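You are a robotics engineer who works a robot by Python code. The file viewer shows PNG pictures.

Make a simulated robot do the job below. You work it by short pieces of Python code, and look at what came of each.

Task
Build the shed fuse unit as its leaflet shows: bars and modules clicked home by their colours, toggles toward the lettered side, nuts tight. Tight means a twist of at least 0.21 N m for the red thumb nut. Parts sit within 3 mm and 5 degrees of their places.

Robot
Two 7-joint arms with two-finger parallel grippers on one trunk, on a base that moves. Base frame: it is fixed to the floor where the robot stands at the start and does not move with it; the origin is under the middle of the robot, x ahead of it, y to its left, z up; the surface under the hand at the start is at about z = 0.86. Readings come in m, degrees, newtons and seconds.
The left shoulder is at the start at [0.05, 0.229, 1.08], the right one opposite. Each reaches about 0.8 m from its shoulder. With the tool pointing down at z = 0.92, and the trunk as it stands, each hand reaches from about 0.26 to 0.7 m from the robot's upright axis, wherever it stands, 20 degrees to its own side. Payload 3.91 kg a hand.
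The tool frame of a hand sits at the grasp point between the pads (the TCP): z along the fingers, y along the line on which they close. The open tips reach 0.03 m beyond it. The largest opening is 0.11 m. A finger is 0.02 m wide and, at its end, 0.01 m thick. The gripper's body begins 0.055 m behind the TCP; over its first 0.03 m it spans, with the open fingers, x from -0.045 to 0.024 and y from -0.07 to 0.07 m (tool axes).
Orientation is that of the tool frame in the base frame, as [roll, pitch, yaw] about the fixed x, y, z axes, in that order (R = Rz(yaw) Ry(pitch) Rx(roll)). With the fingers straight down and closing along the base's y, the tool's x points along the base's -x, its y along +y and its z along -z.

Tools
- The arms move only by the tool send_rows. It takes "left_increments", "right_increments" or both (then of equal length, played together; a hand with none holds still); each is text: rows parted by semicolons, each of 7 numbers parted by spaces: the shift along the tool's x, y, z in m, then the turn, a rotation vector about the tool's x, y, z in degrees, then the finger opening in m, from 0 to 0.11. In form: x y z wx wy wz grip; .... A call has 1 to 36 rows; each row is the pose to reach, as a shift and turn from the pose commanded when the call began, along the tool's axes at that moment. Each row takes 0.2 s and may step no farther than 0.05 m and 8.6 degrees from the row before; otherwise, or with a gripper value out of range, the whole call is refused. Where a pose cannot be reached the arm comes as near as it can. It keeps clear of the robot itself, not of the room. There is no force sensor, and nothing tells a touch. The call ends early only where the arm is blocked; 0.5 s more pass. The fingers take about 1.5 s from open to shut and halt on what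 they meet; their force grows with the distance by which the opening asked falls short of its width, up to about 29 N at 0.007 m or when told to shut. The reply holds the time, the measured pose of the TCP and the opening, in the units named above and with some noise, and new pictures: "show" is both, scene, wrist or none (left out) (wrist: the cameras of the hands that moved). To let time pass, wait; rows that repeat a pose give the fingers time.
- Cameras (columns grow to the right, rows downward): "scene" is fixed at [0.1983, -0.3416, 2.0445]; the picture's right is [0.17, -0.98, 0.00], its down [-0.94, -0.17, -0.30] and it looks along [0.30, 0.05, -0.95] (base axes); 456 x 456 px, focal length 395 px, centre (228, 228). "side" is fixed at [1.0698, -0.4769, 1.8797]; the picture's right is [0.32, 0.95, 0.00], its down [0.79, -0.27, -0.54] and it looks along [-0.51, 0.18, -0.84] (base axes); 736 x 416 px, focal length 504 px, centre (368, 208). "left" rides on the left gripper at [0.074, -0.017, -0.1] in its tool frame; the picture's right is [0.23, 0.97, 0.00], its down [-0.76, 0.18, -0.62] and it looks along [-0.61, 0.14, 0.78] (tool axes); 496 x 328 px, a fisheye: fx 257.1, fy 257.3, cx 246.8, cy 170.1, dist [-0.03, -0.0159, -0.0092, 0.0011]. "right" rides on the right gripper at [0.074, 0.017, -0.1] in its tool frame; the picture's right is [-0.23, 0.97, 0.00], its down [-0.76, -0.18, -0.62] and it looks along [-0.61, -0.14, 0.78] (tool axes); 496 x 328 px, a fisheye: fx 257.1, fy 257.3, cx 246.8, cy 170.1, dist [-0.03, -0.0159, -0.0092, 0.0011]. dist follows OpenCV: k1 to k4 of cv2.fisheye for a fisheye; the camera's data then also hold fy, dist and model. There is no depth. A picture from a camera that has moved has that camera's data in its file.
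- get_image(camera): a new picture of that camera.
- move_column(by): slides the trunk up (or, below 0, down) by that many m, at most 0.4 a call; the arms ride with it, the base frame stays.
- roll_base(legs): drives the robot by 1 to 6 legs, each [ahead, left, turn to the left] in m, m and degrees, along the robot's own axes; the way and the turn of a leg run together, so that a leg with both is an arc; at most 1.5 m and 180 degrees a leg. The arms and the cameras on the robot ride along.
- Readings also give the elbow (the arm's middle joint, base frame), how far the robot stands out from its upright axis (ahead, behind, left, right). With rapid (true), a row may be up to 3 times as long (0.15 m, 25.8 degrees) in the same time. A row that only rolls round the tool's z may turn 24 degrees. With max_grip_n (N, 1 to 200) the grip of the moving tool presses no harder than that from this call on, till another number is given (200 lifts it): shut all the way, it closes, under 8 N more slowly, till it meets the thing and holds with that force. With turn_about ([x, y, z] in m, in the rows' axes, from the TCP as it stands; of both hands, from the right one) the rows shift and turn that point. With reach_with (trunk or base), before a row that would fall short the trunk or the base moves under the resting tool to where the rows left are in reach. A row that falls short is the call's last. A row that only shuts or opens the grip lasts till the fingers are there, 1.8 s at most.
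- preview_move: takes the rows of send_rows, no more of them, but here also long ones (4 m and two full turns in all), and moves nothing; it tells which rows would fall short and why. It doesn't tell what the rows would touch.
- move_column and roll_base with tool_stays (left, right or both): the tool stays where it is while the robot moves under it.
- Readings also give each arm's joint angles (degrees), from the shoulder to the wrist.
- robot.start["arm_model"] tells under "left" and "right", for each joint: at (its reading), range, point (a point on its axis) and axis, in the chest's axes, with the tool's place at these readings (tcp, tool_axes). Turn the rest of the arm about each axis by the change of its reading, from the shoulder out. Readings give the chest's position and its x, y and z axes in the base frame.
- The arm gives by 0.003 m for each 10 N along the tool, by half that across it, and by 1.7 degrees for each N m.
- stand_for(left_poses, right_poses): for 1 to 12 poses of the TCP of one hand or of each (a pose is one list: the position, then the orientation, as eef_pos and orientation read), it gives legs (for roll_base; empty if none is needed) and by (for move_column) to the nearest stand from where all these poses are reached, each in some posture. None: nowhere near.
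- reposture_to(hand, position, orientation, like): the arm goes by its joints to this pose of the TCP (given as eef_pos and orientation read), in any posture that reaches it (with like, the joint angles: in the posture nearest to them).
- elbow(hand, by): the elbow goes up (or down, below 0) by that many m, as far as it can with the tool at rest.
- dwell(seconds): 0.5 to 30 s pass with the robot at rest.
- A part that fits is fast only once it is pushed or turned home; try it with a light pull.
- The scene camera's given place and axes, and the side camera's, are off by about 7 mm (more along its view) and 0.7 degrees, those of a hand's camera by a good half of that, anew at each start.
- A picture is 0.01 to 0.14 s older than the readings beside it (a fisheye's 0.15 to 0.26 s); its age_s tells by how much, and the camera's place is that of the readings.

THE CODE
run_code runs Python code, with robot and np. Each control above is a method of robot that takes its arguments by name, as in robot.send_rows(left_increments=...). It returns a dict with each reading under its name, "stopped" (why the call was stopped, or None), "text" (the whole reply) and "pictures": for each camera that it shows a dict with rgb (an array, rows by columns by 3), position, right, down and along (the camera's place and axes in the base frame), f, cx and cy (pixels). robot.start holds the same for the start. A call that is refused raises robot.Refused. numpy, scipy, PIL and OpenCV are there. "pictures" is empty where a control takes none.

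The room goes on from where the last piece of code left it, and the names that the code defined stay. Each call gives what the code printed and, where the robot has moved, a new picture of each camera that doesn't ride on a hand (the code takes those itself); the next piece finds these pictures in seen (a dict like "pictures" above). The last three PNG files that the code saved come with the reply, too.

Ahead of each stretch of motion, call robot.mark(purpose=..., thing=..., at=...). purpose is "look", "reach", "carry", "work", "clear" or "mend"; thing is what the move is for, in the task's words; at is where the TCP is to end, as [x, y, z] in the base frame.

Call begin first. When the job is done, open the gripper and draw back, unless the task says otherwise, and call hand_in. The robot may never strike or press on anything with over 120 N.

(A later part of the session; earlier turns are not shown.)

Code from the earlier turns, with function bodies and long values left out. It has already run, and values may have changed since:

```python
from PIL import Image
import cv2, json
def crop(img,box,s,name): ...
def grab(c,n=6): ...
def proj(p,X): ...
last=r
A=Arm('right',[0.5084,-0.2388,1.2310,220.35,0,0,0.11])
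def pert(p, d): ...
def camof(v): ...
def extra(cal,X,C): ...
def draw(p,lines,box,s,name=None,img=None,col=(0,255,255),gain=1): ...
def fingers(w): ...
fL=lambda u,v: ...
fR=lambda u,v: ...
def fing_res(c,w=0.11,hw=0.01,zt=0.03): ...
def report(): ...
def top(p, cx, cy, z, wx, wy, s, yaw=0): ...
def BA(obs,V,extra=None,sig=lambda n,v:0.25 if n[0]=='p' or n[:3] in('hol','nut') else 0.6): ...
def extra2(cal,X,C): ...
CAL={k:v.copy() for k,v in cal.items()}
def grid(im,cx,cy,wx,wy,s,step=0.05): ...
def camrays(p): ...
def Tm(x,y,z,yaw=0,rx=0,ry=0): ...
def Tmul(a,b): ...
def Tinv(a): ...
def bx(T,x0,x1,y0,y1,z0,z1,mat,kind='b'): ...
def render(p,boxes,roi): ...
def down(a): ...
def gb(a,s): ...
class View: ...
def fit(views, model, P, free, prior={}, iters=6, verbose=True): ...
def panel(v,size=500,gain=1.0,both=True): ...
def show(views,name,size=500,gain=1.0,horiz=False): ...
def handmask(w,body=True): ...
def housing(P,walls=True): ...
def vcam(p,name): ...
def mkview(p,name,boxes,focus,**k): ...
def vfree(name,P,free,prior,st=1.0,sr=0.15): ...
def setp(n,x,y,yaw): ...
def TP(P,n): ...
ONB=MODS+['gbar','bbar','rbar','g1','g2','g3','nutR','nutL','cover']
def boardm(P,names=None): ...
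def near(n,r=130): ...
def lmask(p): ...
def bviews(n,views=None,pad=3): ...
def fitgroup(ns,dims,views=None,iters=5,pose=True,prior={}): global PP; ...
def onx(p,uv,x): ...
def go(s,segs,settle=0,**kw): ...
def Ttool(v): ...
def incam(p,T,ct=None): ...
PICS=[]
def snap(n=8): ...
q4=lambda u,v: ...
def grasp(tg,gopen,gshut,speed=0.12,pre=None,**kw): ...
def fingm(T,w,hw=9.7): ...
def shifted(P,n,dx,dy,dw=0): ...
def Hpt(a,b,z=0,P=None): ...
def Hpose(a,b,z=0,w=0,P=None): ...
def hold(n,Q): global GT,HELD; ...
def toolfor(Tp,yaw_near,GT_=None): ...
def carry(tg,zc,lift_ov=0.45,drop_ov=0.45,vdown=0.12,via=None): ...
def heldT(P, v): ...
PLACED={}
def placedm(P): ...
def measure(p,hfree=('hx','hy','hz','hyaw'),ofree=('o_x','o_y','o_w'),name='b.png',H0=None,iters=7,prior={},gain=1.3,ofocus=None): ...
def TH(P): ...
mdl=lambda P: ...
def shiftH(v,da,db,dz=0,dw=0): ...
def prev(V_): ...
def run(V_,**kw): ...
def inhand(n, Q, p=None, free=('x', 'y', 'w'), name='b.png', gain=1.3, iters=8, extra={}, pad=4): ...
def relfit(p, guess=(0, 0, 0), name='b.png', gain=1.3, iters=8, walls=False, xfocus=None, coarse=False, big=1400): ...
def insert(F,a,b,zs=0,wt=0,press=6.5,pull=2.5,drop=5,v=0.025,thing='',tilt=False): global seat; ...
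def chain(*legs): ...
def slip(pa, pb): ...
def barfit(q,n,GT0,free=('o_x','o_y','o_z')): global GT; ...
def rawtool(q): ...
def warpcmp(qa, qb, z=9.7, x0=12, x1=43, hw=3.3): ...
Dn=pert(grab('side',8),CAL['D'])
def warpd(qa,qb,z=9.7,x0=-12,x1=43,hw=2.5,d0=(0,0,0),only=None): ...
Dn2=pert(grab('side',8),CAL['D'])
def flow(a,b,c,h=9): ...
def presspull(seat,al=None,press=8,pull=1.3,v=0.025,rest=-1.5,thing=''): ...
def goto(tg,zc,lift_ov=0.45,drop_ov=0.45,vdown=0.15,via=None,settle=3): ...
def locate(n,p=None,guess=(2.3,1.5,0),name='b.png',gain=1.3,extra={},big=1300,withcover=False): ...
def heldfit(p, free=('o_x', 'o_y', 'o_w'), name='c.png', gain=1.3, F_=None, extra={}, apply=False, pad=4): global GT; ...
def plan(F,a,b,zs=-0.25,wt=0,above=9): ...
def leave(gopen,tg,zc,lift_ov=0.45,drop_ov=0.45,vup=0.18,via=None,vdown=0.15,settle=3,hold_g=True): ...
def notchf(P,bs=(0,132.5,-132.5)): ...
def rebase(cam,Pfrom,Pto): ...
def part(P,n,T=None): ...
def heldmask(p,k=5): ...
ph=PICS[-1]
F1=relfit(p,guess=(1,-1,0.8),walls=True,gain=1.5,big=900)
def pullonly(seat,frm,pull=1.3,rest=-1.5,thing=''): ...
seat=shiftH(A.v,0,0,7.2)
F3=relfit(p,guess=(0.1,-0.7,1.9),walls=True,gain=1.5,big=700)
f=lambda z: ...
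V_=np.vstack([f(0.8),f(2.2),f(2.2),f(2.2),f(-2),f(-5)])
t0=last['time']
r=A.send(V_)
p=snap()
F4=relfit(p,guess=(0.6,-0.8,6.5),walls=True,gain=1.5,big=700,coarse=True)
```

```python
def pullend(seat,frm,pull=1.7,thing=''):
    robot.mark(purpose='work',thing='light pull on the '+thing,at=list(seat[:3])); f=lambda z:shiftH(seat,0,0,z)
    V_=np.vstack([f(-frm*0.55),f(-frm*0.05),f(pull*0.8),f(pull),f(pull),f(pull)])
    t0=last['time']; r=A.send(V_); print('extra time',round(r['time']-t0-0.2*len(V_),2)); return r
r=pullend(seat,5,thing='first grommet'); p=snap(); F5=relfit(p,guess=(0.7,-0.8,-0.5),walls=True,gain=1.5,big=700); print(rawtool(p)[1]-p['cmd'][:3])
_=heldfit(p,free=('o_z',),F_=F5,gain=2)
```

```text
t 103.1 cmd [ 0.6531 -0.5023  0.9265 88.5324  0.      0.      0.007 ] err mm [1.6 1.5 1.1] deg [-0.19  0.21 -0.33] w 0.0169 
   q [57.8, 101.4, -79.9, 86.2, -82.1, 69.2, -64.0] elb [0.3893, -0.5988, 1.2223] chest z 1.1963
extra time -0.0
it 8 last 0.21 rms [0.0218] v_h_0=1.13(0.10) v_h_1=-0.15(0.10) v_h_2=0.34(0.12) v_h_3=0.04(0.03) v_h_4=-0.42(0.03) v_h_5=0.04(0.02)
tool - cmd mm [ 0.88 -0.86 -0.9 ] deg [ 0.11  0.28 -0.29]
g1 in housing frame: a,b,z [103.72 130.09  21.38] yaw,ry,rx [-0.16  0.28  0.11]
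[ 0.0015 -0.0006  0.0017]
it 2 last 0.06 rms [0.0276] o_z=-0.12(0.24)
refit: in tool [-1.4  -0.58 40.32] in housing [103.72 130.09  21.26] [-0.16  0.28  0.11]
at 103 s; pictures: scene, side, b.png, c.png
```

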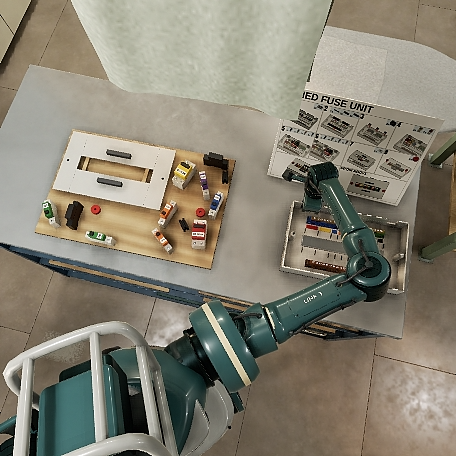

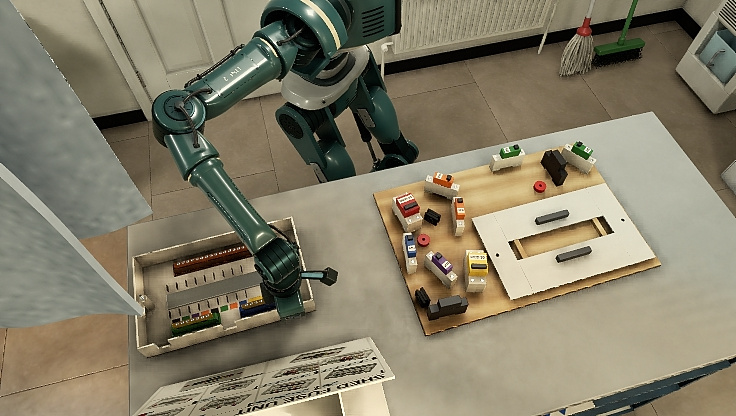

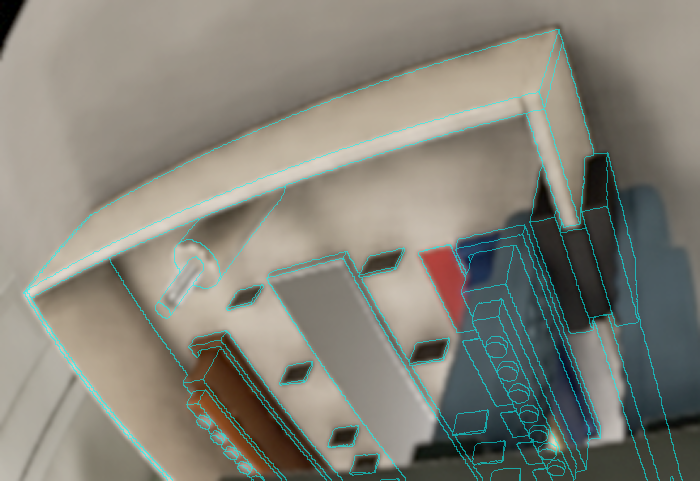

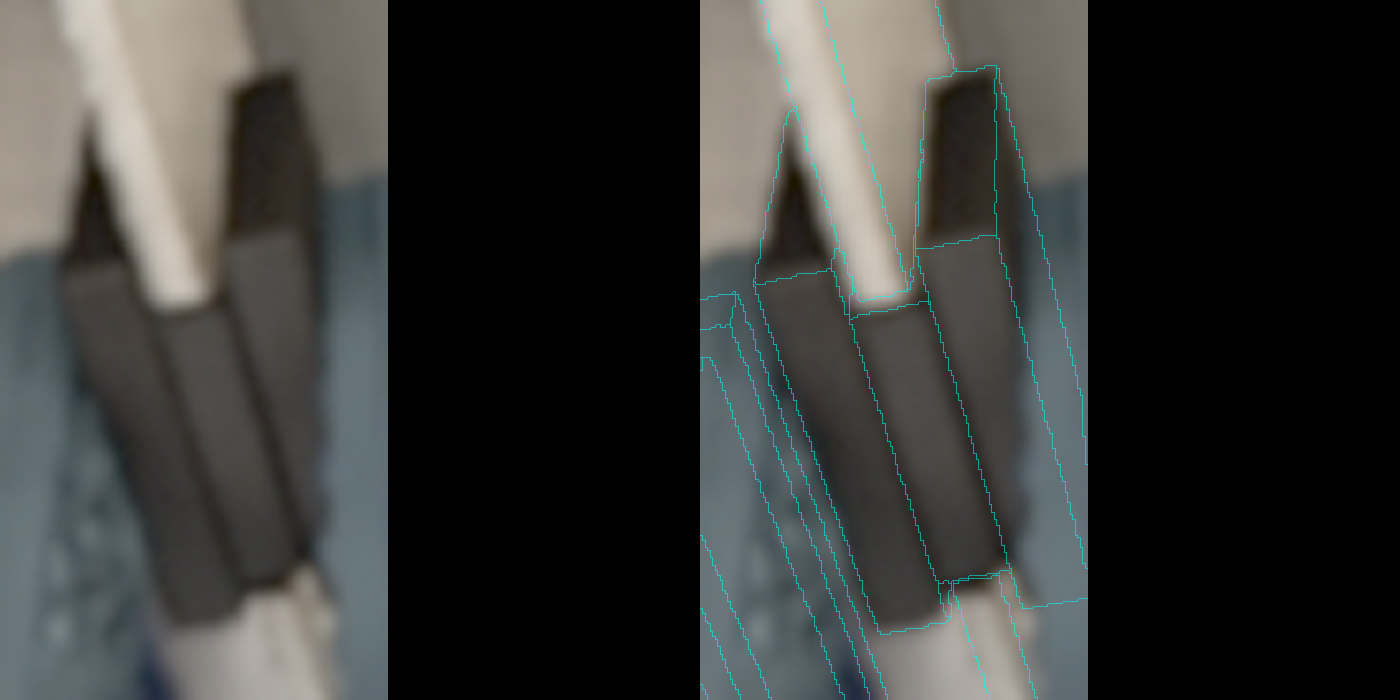

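```python
Dn3=pert(grab('side',8),CAL['D'])
for nm,ab in dict(NL=(-104,174,48),NR=(-104,-174,48),FLb=(104,174,0),FR=(104,-174,48),ribs=(-31,-100,5),notch=(104,0,25)).items():
    print(nm,flow(Dn2['rgb'],Dn3['rgb'],proj(Dn,Hpt(*ab)),6),'per mm up',np.round(proj(Dn,Hpt(*ab)+[0,0,.001])-proj(Dn,Hpt(*ab)),2))
def hflow(a,b,c,h=14): return flow(a['rgb'],b['rgb'],c,h)
crop(PICS[-1]['rgb'],(0,0,496,240),3,'a.png')
for i in (-3,-2,-1): print(i,[hflow(PICS[-4],PICS[i],c) for c in((455,140),(430,60),(150,110),(228,75))], rawtool(PICS[i])[1]-PICS[i]['cmd'][:3])
a=np.hstack([Dn2['rgb'][285:335,265:325],Dn3['rgb'][285:335,265:325]]); Image.fromarray(a).resize((1440,600),Image.BICUBIC).save('b.png')
```

```text
NL [-0.   -0.05] per mm up [-0.06 -0.24]
NR [-0.1  -0.05] per mm up [-0.19 -0.22]
FLb [-0.68 -0.04] per mm up [-0.04 -0.18]
FR [ 0.   -0.15] per mm up [-0.2  -0.16]
ribs [-0.05 -0.07] per mm up [-0.15 -0.19]
notch [-1.17 -0.48] per mm up [-0.12 -0.17]
-3 [None, array([-1.71,  0.06], dtype=float32), array([-2.8 ,  0.11], dtype=float32), array([-1.96, -2.13], dtype=float32)] [ 0.0008 -0.0006  0.0031]
-2 [array([ 13.5 , -25.38], dtype=float32), array([-0.64,  0.29], dtype=float32), array([-1.04,  0.03], dtype=float32), array([-1.52, -1.02], dtype=float32)] [0.0007 0.0011 0.0069]
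-1 [array([ 3.86, -8.96], dtype=float32), array([-1.5, -0. ], dtype=float32), array([ 1.42, -1.13], dtype=float32), array([-1.04, -1.1 ], dtype=float32)] [ 0.0015 -0.0006  0.0017]
at 103 s; pictures: a.png, b.png
```

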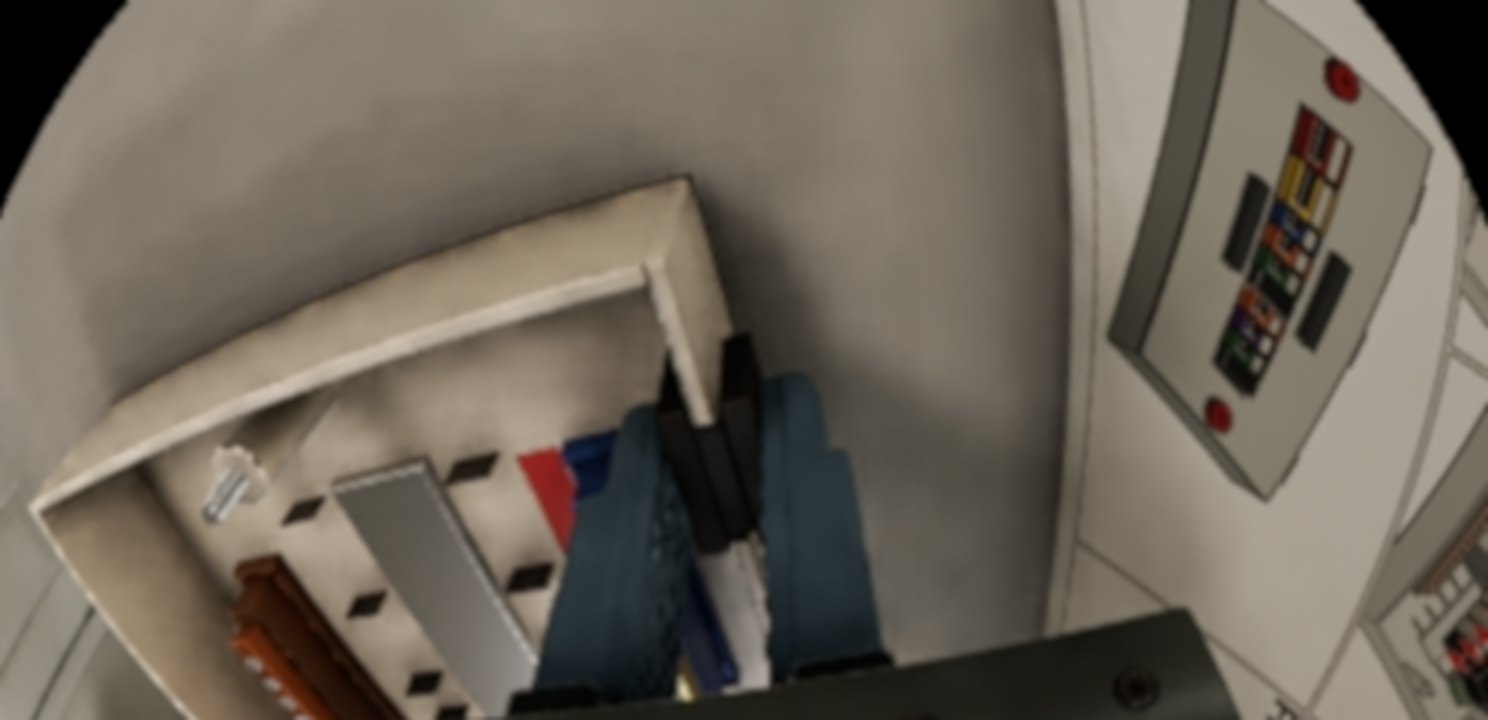

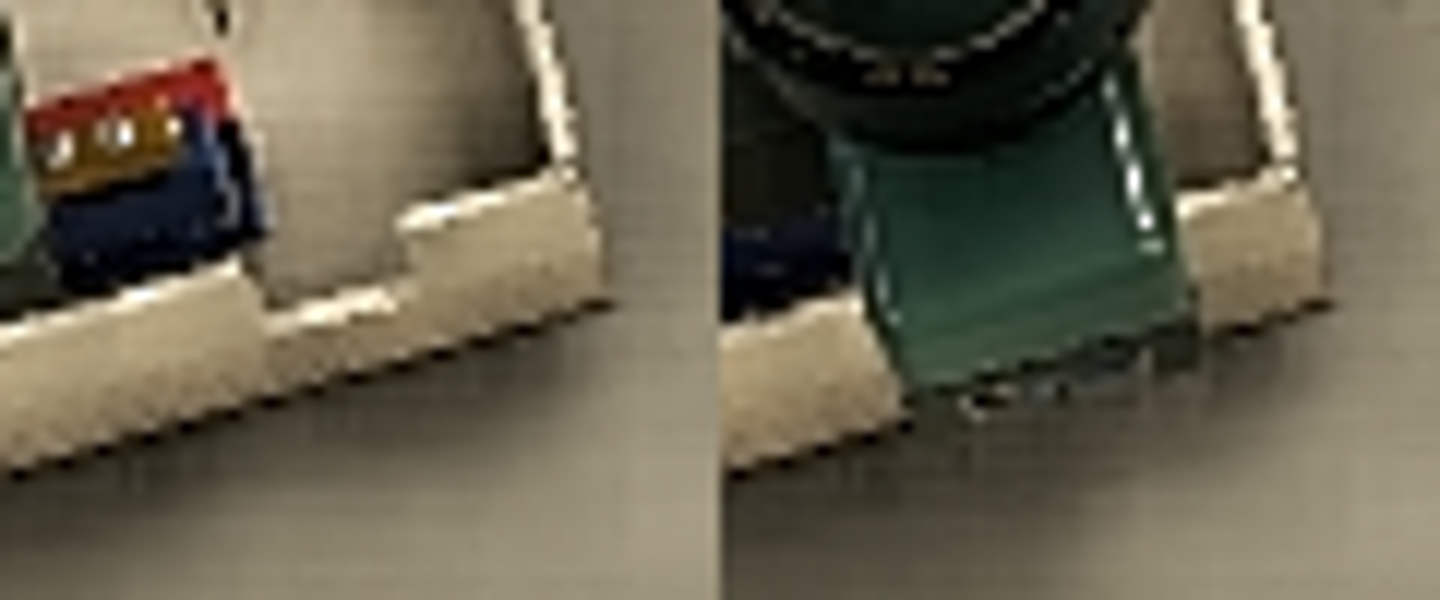

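```python
t0=last['time']; r=A.send(np.vstack([A.v])); print(r['time']-t0); p=snap(); F6=relfit(p,guess=(0.7,-0.8,0),walls=True,gain=1.5,big=500); print(rawtool(p)[1]-p['cmd'][:3])
_=heldfit(p,free=('o_z',),F_=F6,gain=2)
```

```text
t 103.4 cmd [ 0.6531 -0.5023  0.9265 88.5324  0.      0.      0.007 ] err mm [1.6 1.5 1.1] deg [-0.19  0.21 -0.33] w 0.0169 
   q [57.8, 101.4, -79.9, 86.2, -82.1, 69.2, -64.0] elb [0.3893, -0.5988, 1.2223] chest z 1.1963
0.30000000000001137
it 8 last 0.12 rms [0.0219] v_h_0=1.28(0.11) v_h_1=0.16(0.09) v_h_2=0.20(0.12) v_h_3=0.10(0.03) v_h_4=-0.46(0.03) v_h_5=0.03(0.02)
tool - cmd mm [ 0.91 -0.92 -0.18] deg [ 0.18  0.3  -0.32]
g1 in housing frame: a,b,z [103.74 130.07  22.1 ] yaw,ry,rx [-0.18  0.31  0.17]
[ 0.0015 -0.0005  0.0018]
it 4 last 0.04 rms [0.027] o_z=0.18(0.19)
refit: in tool [-1.4  -0.58 40.02] in housing [103.74 130.07  22.28] [-0.18  0.31  0.17]
at 103 s; pictures: scene, side, b.png, c.png
```

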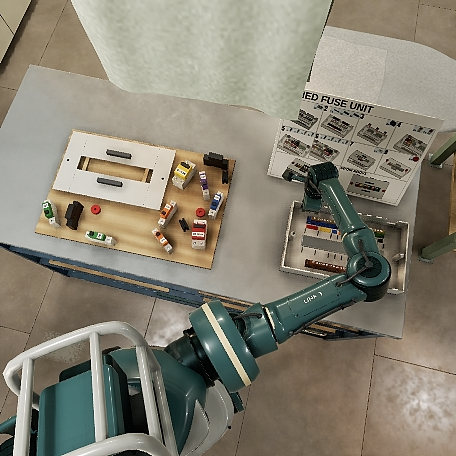

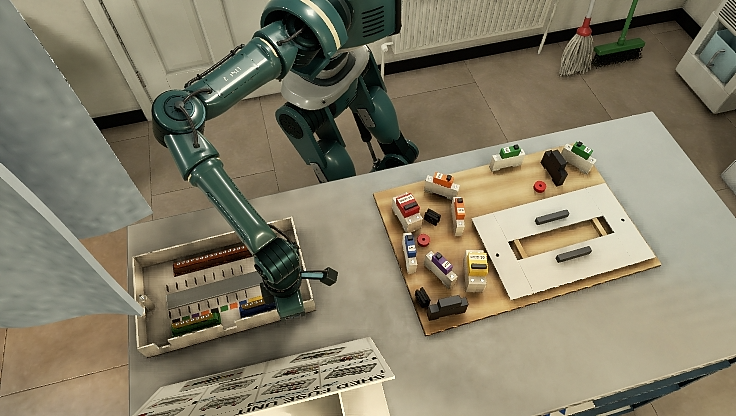

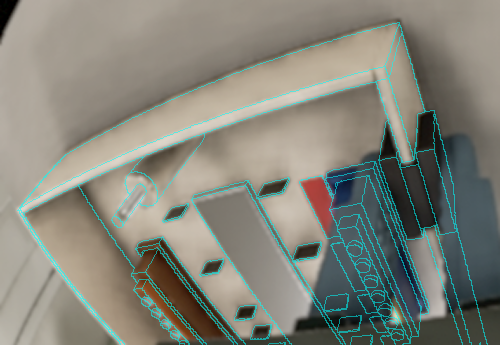

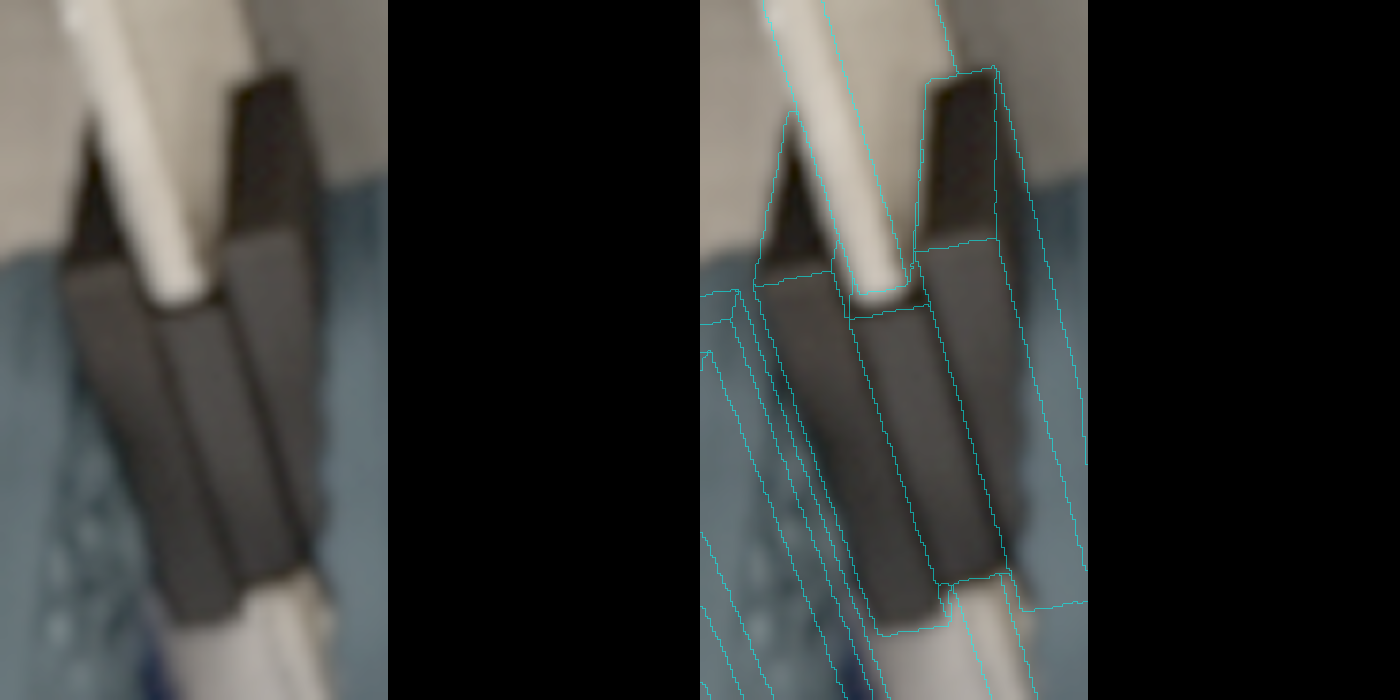

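```python
robot.mark(purpose='work',thing='press the first grommet home and let go',at=list(seat[:3]))
o=A.W(f(-1),g=0.026)
r=A.send(np.vstack([f(-1),f(-5),f(-8),f(-8),f(-8),f(-4),f(-1),o,o,o])); p=snap(); F7=relfit(p,guess=(0.7,-0.8,0.4),walls=True,gain=1.5,big=500)
_=heldfit(p,free=('o_z',),F_=F7,gain=2); _=heldfit(p,free=('o_x','o_y','o_z'),F_=F7,gain=2)
```

```text
t 105.7 cmd [ 0.6531 -0.5023  0.9238 88.5324  0.      0.      0.026 ] err mm [ 0.4  0.5 -0.2] deg [-0.09  0.2  -0.03] w 0.0261 
   q [57.3, 101.3, -80.1, 86.2, -82.0, 68.5, -64.2] elb [0.3916, -0.598, 1.2216] chest z 1.1963
it 8 last 0.3 rms [0.0222] v_h_0=0.28(0.12) v_h_1=-0.19(0.10) v_h_2=0.53(0.13) v_h_3=0.13(0.03) v_h_4=-0.18(0.03) v_h_5=0.01(0.02)
tool - cmd mm [ 0.6  -0.71 -0.32] deg [ 0.16  0.09 -0.12]
g1 in housing frame: a,b,z [103.57 130.26  19.26] yaw,ry,rx [0.01 0.1  0.16]
it 8 last 0.09 rms [0.0305] o_z=1.61(0.22)
refit: in tool [-1.4  -0.58 38.59] in housing [103.57 130.25  20.87] [0.01 0.1  0.16]
it 7 last 0.05 rms [0.0306] o_x=0.37(0.12) o_y=0.48(0.27) o_z=2.61(0.49)
refit: in tool [-0.92 -0.21 37.59] in housing [103.94 130.73  21.86] [0.01 0.1  0.16]
at 106 s; pictures: scene, side, b.png, c.png
```

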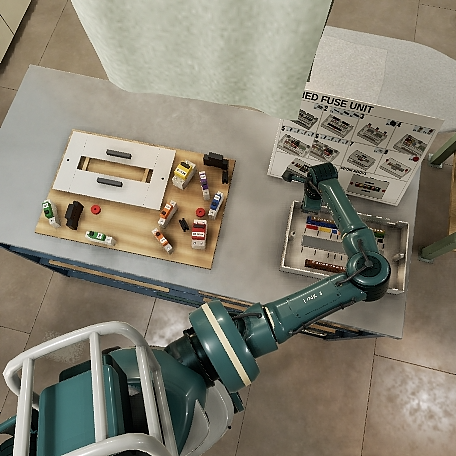

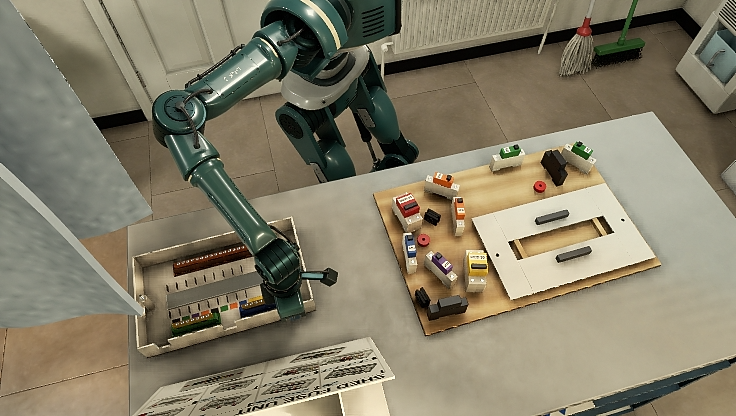

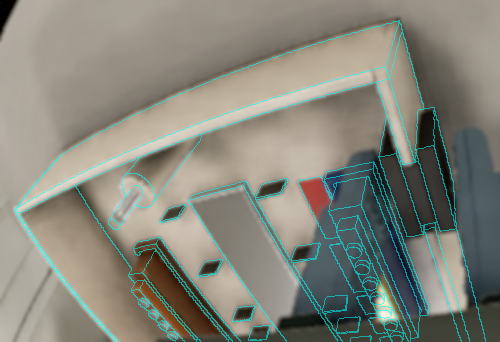

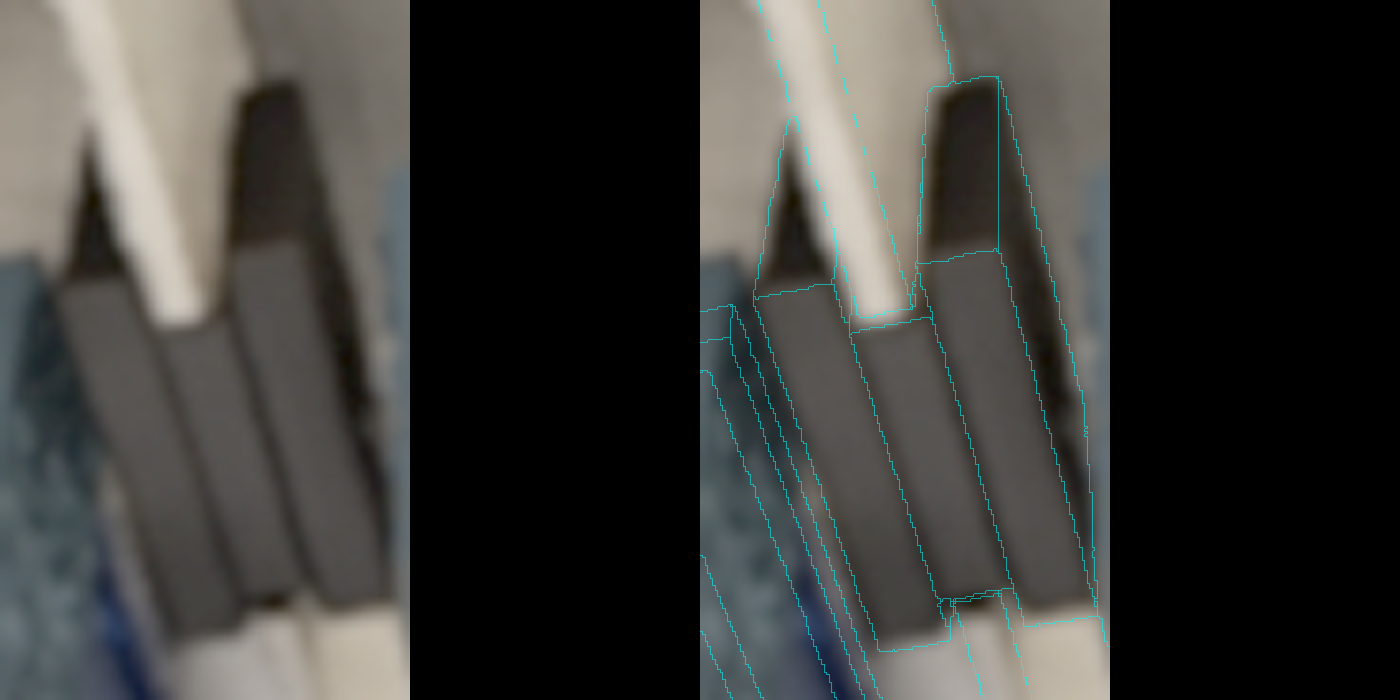

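```python
seat=A.W(dz=0.001,g=0.007); f=lambda z:shiftH(seat,0,0,z)
robot.mark(purpose='work',thing='press the first grommet home, light pull',at=list(seat[:3]))
r=A.send(np.vstack([A.W(seat,g=0.026),seat,seat,f(-2),f(-6),f(-8),f(-8),f(-8),f(-5),f(-1.5)])); p1=snap()
def softpull(seat,h=6,N=2.0):
    f=lambda z:shiftH(seat,0,0,z)
    return A.send(np.vstack([f(-0.5),f(0),f(h*0.25),f(h*0.6),f(h*0.9),f(h),f(h),f(h)]),max_grip_n=N)
r=softpull(seat); p=snap(); F8=relfit(p,guess=(0.7,-0.8,-0.5),walls=True,gain=1.5,big=700,coarse=True)
a=np.hstack([p1['rgb'][90:200,200:280],p['rgb'][90:200,200:280]]); Image.fromarray((255*(a/255.)**.55).astype(np.uint8)).resize((1280,880),Image.BICUBIC).save('a.png')
```

```text
t 108.2 cmd [ 0.6531 -0.5023  0.9233 88.5324  0.      0.      0.007 ] err mm [1.2 0.6 2.3] deg [-0.1   0.1  -0.13] w 0.0167 
   q [57.1, 101.3, -79.7, 86.3, -82.1, 68.6, -64.0] elb [0.3916, -0.598, 1.2216] chest z 1.1961
t 109.8 cmd [ 0.6531 -0.5023  0.9308 88.5324  0.      0.      0.007 ] err mm [0.8 0.8 0.1] deg [-0.1   0.1  -0.13] w 0.0178 
   q [57.3, 101.8, -79.0, 86.7, -82.1, 69.5, -64.0] elb [0.3903, -0.6004, 1.2214] chest z 1.1963
it 8 last 0.37 rms [0.0225] v_h_0=0.15(0.11) v_h_1=0.86(0.10) v_h_2=-0.49(0.12) v_h_3=0.21(0.03) v_h_4=-0.15(0.03) v_h_5=0.14(0.02)
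tool - cmd mm [ 0.53 -0.74  0.12] deg [ 0.21 -0.03 -0.2 ]
g1 in housing frame: a,b,z [103.58 130.26  26.69] yaw,ry,rx [-0.07 -0.02  0.21]
at 110 s; pictures: scene, side, b.png, a.png
```

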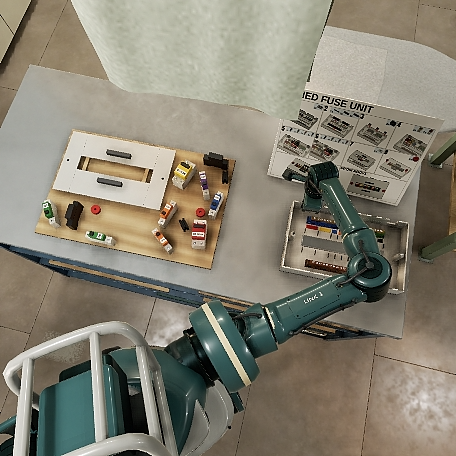

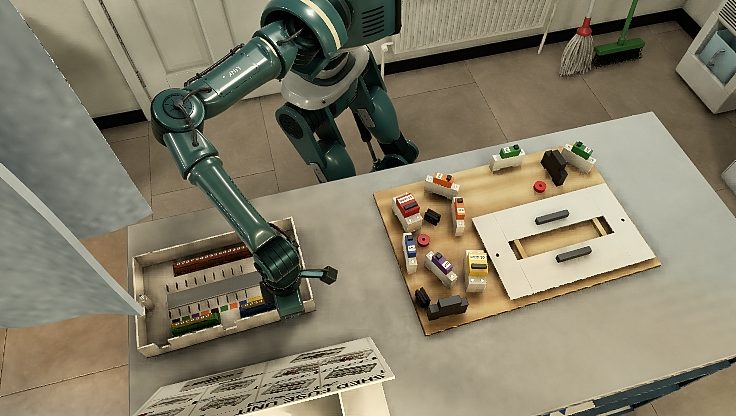

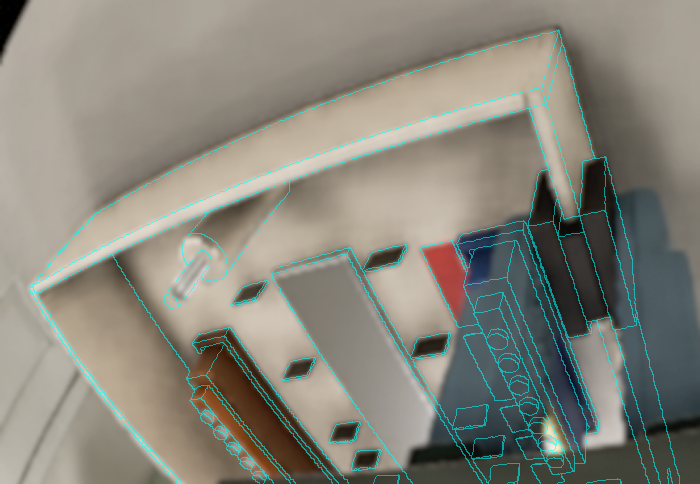

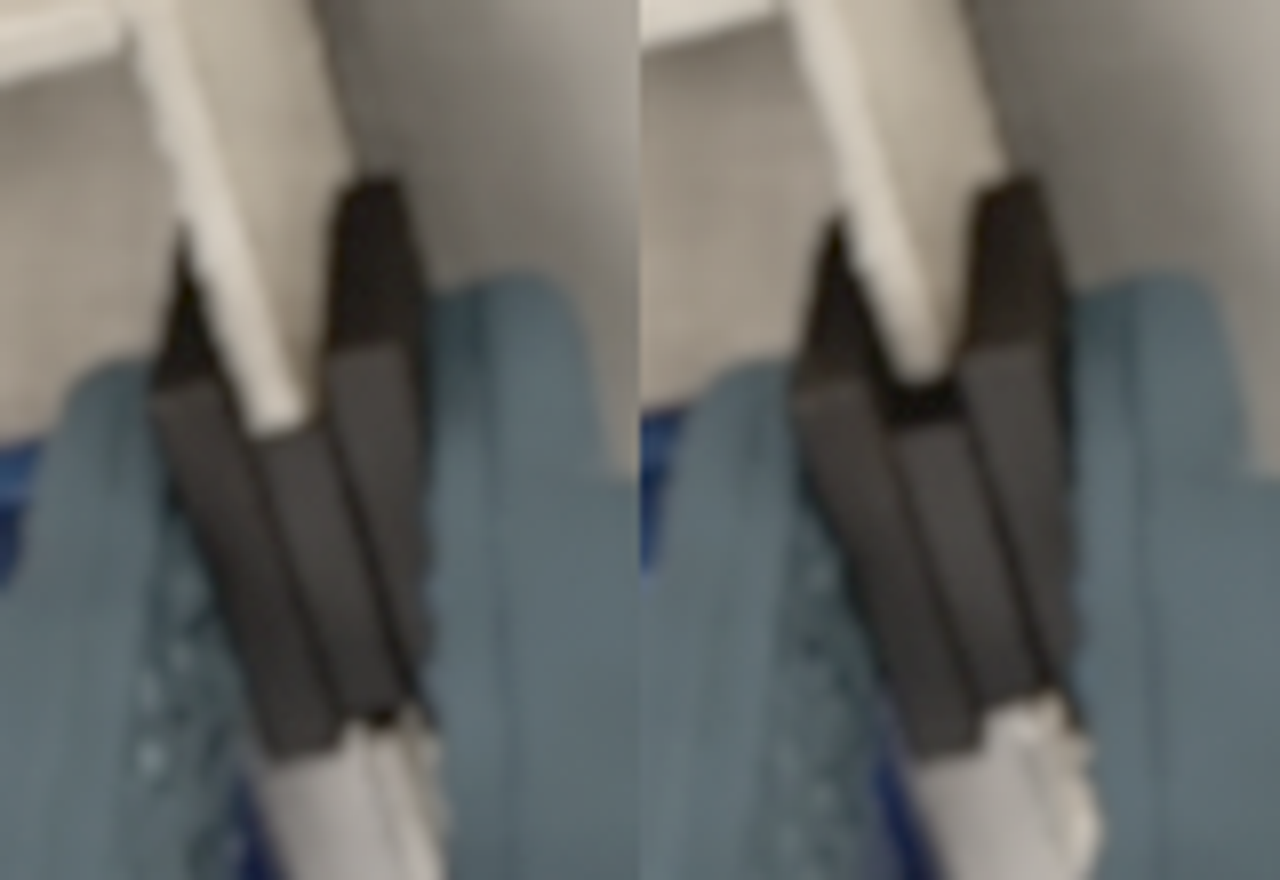

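```python
import inspect
robot.mark(purpose='work',thing='seat the grommet in the left notch',at=list(seat[:3]))
f=lambda z:shiftH(seat,0,0,z)
r=A.send(np.vstack([f(4),f(0),f(-3.5),f(-4),f(-1)]),max_grip_n=200)
p=snap(); 
PLACED['g1']=(103.7,130,20.9,0); ONB.remove('g1'); HELD=None
tg=np.array([0.6165,-0.5637,0.9085,88.37,0,0,0.026])
robot.mark(purpose='reach',thing='blue bar, to check that it is clicked home',at=list(tg[:3]))
V=leave(0.026,tg,0.953,lift_ov=0.25,drop_ov=0.25,vup=0.12,vdown=0.1,settle=2)
print(np.round(V,4)); prev(V)
Image.fromarray(cv2.resize(p['rgb'],None,fx=2,fy=2,interpolation=cv2.INTER_CUBIC)).save('a.png')
```

```text
t 111.0 cmd [ 0.6531 -0.5023  0.9238 88.5324  0.      0.      0.007 ] err mm [ 1.  -0.2  1.7] deg [-0.1   0.   -0.13] w 0.0167 
   q [56.8, 101.4, -79.5, 86.4, -81.9, 68.4, -64.0] elb [0.3893, -0.6, 1.2221] chest z 1.1963
[[ 0.6531 -0.5023  0.9238 88.5324  0.      0.      0.026 ]
 [ 0.6531 -0.5023  0.9289 88.5324  0.      0.      0.026 ]
 [ 0.6531 -0.5023  0.9433 88.5324  0.      0.      0.026 ]
 [ 0.6481 -0.5106  0.9523 88.5104  0.      0.      0.026 ]
 [ 0.633  -0.5361  0.953  88.4431  0.      0.      0.026 ]
 [ 0.6197 -0.5583  0.9516 88.3842  0.      0.      0.026 ]
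 [ 0.6165 -0.5637  0.9425 88.37    0.      0.      0.026 ]
 [ 0.6165 -0.5637  0.9256 88.37    0.      0.      0.026 ]
 [ 0.6165 -0.5637  0.9128 88.37    0.      0.      0.026 ]
 [ 0.6165 -0.5637  0.9085 88.37    0.      0.      0.026 ]
 [ 0.6165 -0.5637  0.9085 88.37    0.      0.      0.026 ]
 [ 0.6165 -0.5637  0.9085 88.37    0.      0.      0.026 ]]
12 rows: every row is in reach
at 111 s; pictures: scene, side, a.png
```

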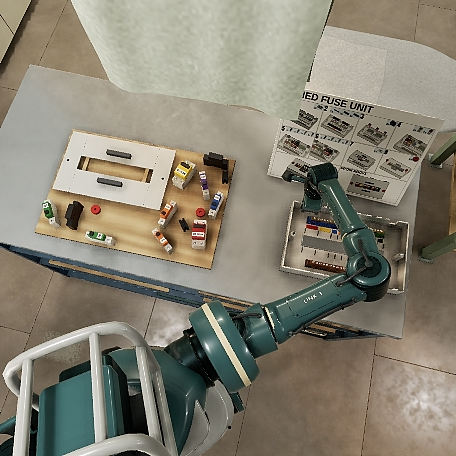

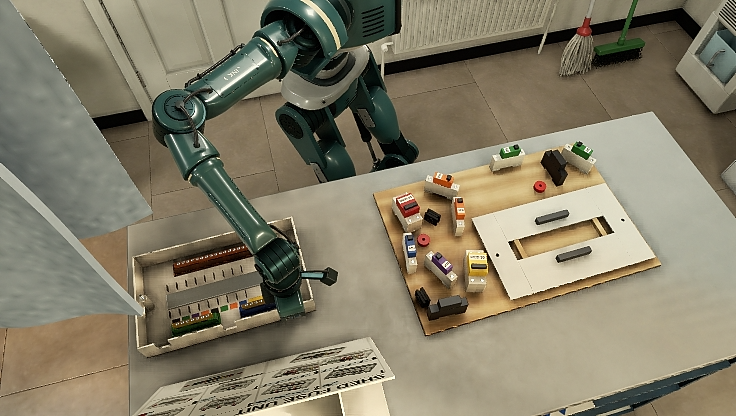

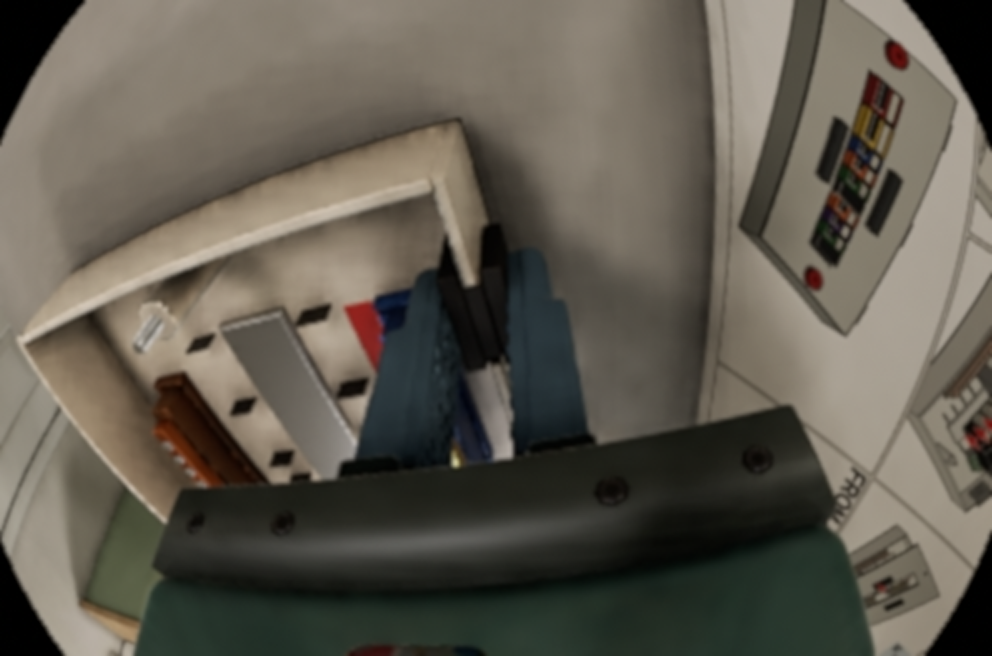

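```python
run(V[:-1]); 
robot.mark(purpose='work',thing='press the blue bar home, light pull',at=list(tg[:3]))
seat=A.W(g=0.004); f=lambda z:shiftH(seat,0,0,z)
r=A.send(np.vstack([seat,seat,f(-3),f(-7),f(-8),f(-8),f(-5),f(-1),f(0),f(0)]))
p1=snap()
r=softpull(seat); p2=snap()
def pair(p1,p2,name='a.png',box=(150,80,350,260),k=4):
    x0,y0,x1,y1=box
    Image.fromarray(np.hstack([cv2.resize(np.clip(p['rgb'][y0:y1,x0:x1]*1.4,0,255).astype(np.uint8),None,fx=k,fy=k,interpolation=cv2.INTER_CUBIC) for p in(p1,p2)])).save(name)
pair(p1,p2)
```

```text
t 113.6 cmd [ 0.6165 -0.5637  0.9085 88.37    0.      0.      0.026 ] err mm [1.2 0.9 0. ] deg [-0.1   0.    0.03] w 0.0259 
   q [61.9, 108.7, -92.8, 87.7, -78.9, 61.2, -72.1] elb [0.3583, -0.6209, 1.239] chest z 1.2028
t 116.2 cmd [ 0.6165 -0.5637  0.9085 88.37    0.      0.      0.004 ] err mm [ 1.7  1.1 -0.1] deg [-0.1   0.    0.03] w 0.0131 
   q [61.6, 108.7, -92.5, 87.7, -78.8, 61.1, -72.1] elb [0.3587, -0.6169, 1.2394] chest z 1.2026
t 117.9 cmd [ 0.6165 -0.5637  0.9145 88.37    0.      0.      0.004 ] err mm [ 0.   0.3 -0.5] deg [-0.1   0.    0.03] w 0.0137 
   q [61.6, 109.2, -91.6, 88.0, -78.9, 62.0, -72.1] elb [0.3571, -0.6191, 1.241] chest z 1.2028
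at 118 s; pictures: scene, side, a.png
```

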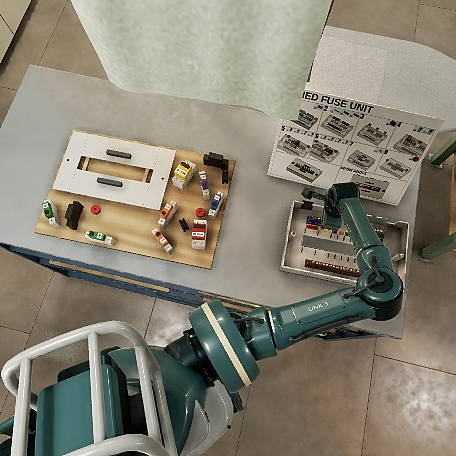

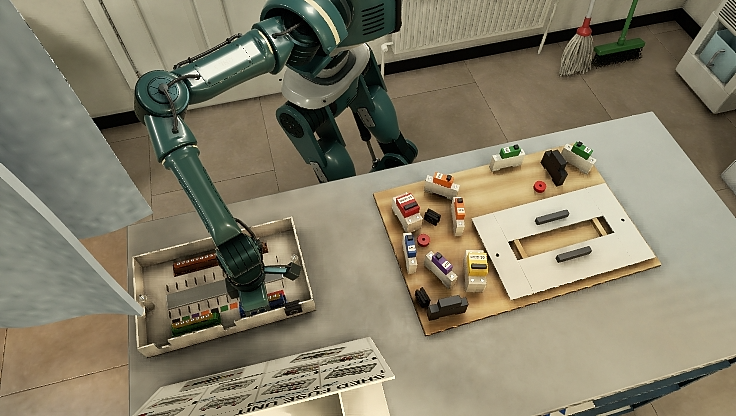

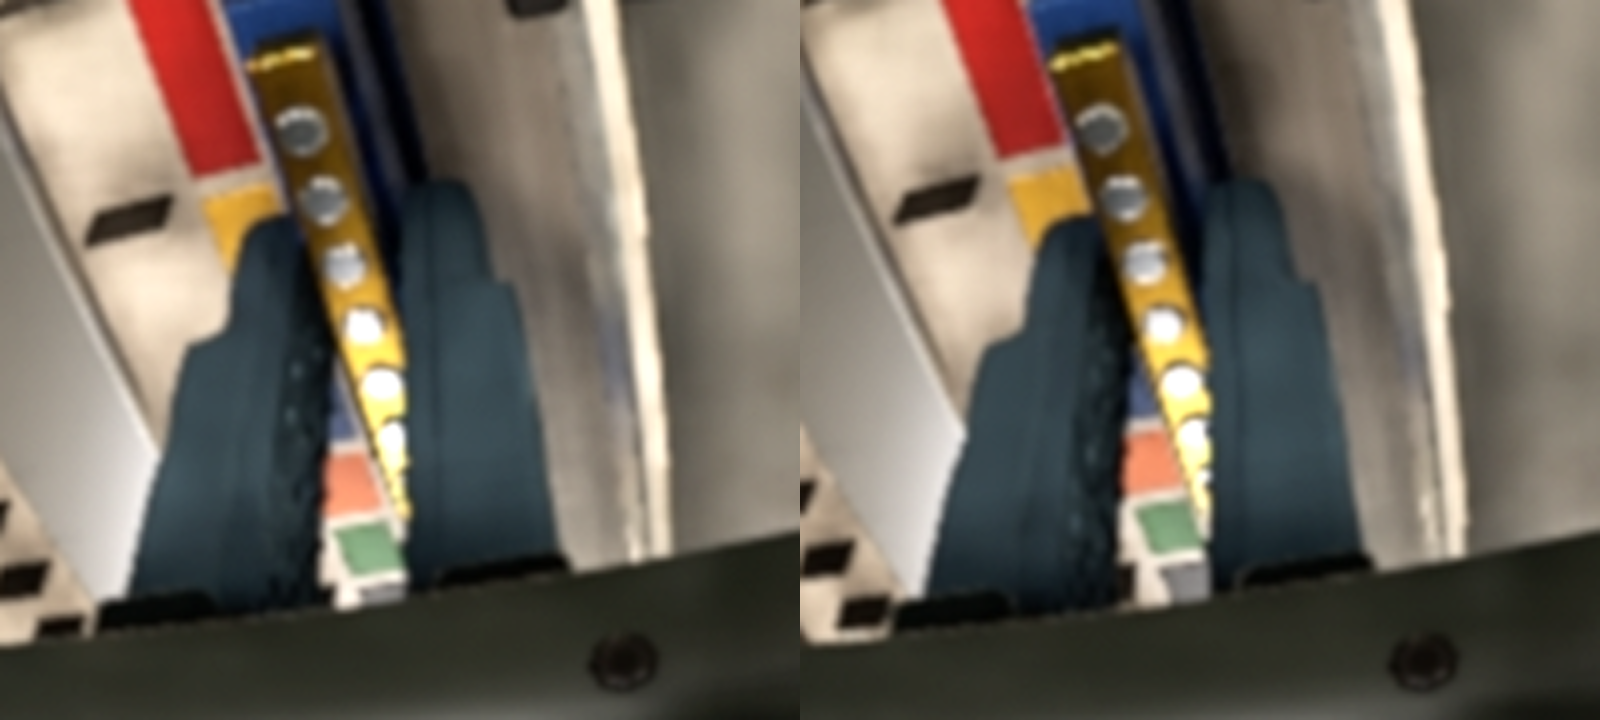

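```python
robot.mark(purpose='mend',thing='lift the blue bar clear and press it home again',at=list(seat[:3]))
V=chain(([(f(26),0.08)],0),([(f(6),0.06),(f(-9),0.025,0.25)],2))
V=np.vstack([V,f(-6),f(-2),f(-0.5),f(-0.5),f(-0.5)])
print(np.round((V[:,2]-seat[2])*1e3,1))
r=A.send(V,max_grip_n=200); q0=snap()
pair(p1,q0)
```

```text
[ 8.5 16.  23.5 26.  23.4 15.7  8.1  3.9 -0.1 -4.7 -7.9 -9.  -9.  -9.  -6.  -2.  -0.5 -0.5 -0.5]
t 121.8 cmd [ 0.6165 -0.5637  0.908  88.37    0.      0.      0.004 ] err mm [-0.4 -0.1  1.7] deg [-0.1  -0.1   0.03] w 0.0131 
   q [61.0, 109.0, -91.6, 88.0, -78.6, 61.4, -72.1] elb [0.3537, -0.6173, 1.2404] chest z 1.2002
at 122 s; pictures: scene, side, a.png
```

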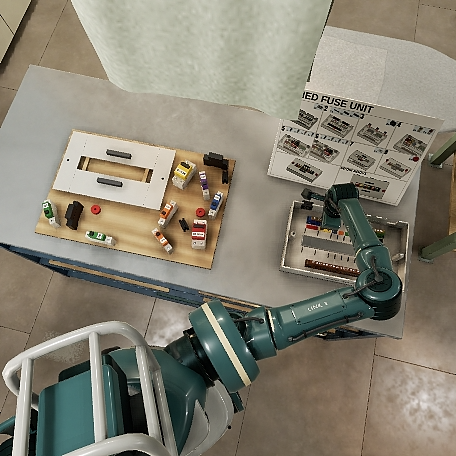

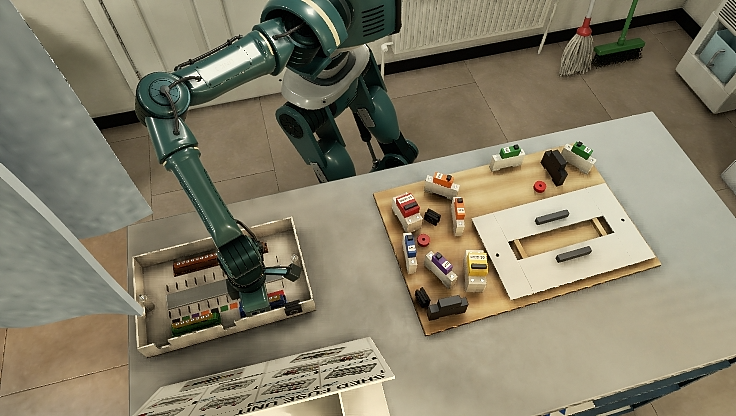

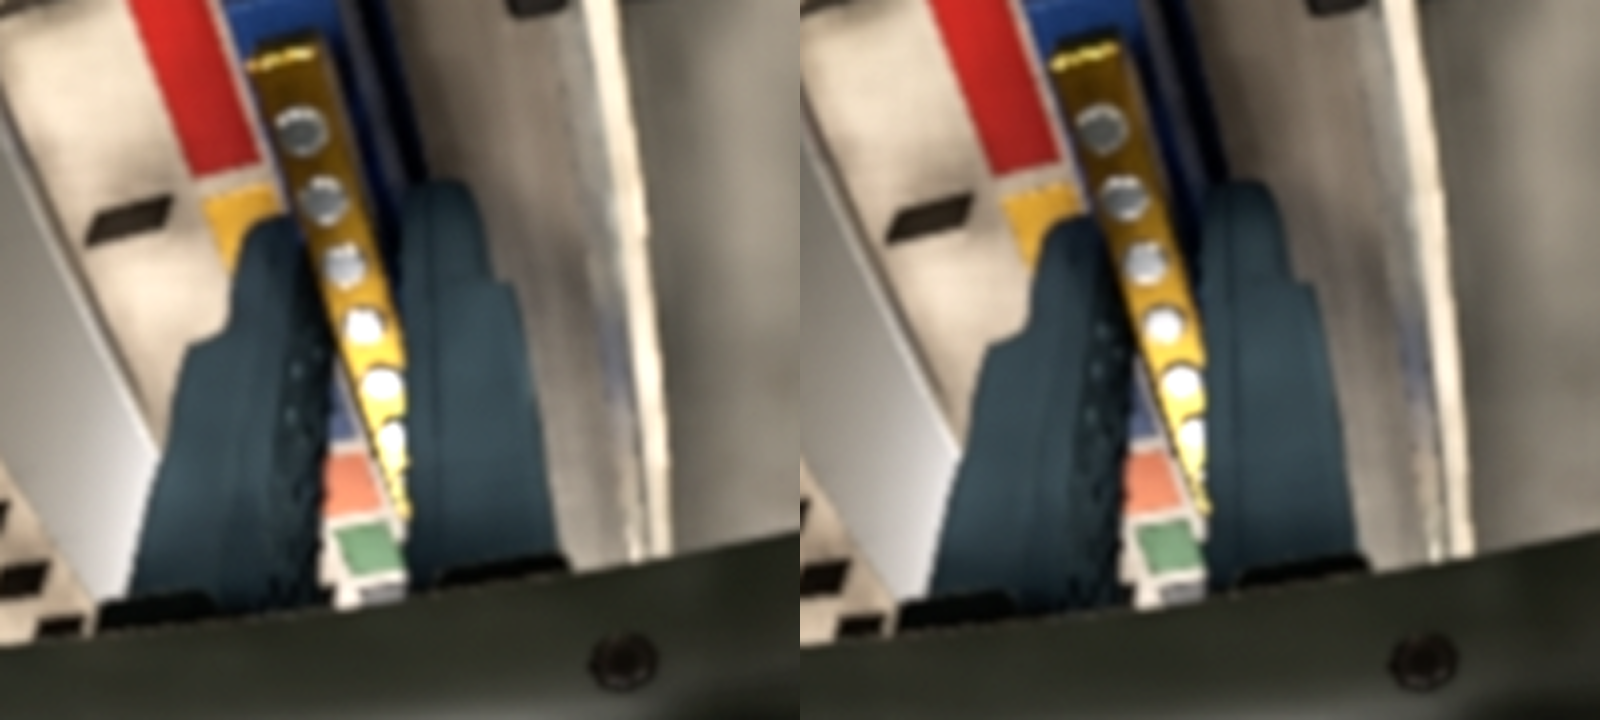

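```python
robot.mark(purpose='work',thing='light pull on the blue bar',at=list(f(2.5)[:3]))
pts=[(182,135),(205,122),(235,210)]
print('6 mm',[flow(p1['rgb'],p2['rgb'],c) for c in pts])
print('q0',[flow(p1['rgb'],q0['rgb'],c) for c in pts])
Qs=[q0]
for h in(0.5,1.5,2.5):
    r=A.send(np.vstack([f(h),f(h)]),quiet=True); q=snap(); Qs.append(q)
    fl=[flow(q0['rgb'],q['rgb'],c) for c in pts]
    print(h,r['time'],'err',np.round(A.e*1e3,1),'chest',r['chest position'][2],fl,'bar',flow(q0['rgb'],q['rgb'],(230,122),12))
    if fl[1] is not None and fl[1][1]<-0.7: break
pair(q0,q)
```

```text
6 mm [array([ 2.48, -5.31], dtype=float32), array([ 1.35, -4.92], dtype=float32), array([-0.29, -5.71], dtype=float32)]
q0 [array([ 0.67, -0.67], dtype=float32), array([ 0.27, -0.37], dtype=float32), array([ 0.05, -0.72], dtype=float32)]
0.5 122.3 err [-0.4 -0.1  0.7] chest 1.2002 [array([-0.04,  0.04], dtype=float32), array([ 0.07, -0.  ], dtype=float32), array([0.01, 0.01], dtype=float32)] bar [-0.    0.01]
1.5 122.8 err [-0.4 -0.1 -0.3] chest 1.2003 [array([-0.02, -0.03], dtype=float32), array([-0.01,  0.01], dtype=float32), array([-0.02,  0.01], dtype=float32)] bar [-0.03 -0.02]
2.5 123.3 err [-0.4 -0.1 -1.3] chest 1.2002 [array([-0.04, -0.03], dtype=float32), array([-0.18, -0.06], dtype=float32), array([0.01, 0.04], dtype=float32)] bar [ 0.1  -0.01]
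at 123 s; pictures: scene, side, a.png
```

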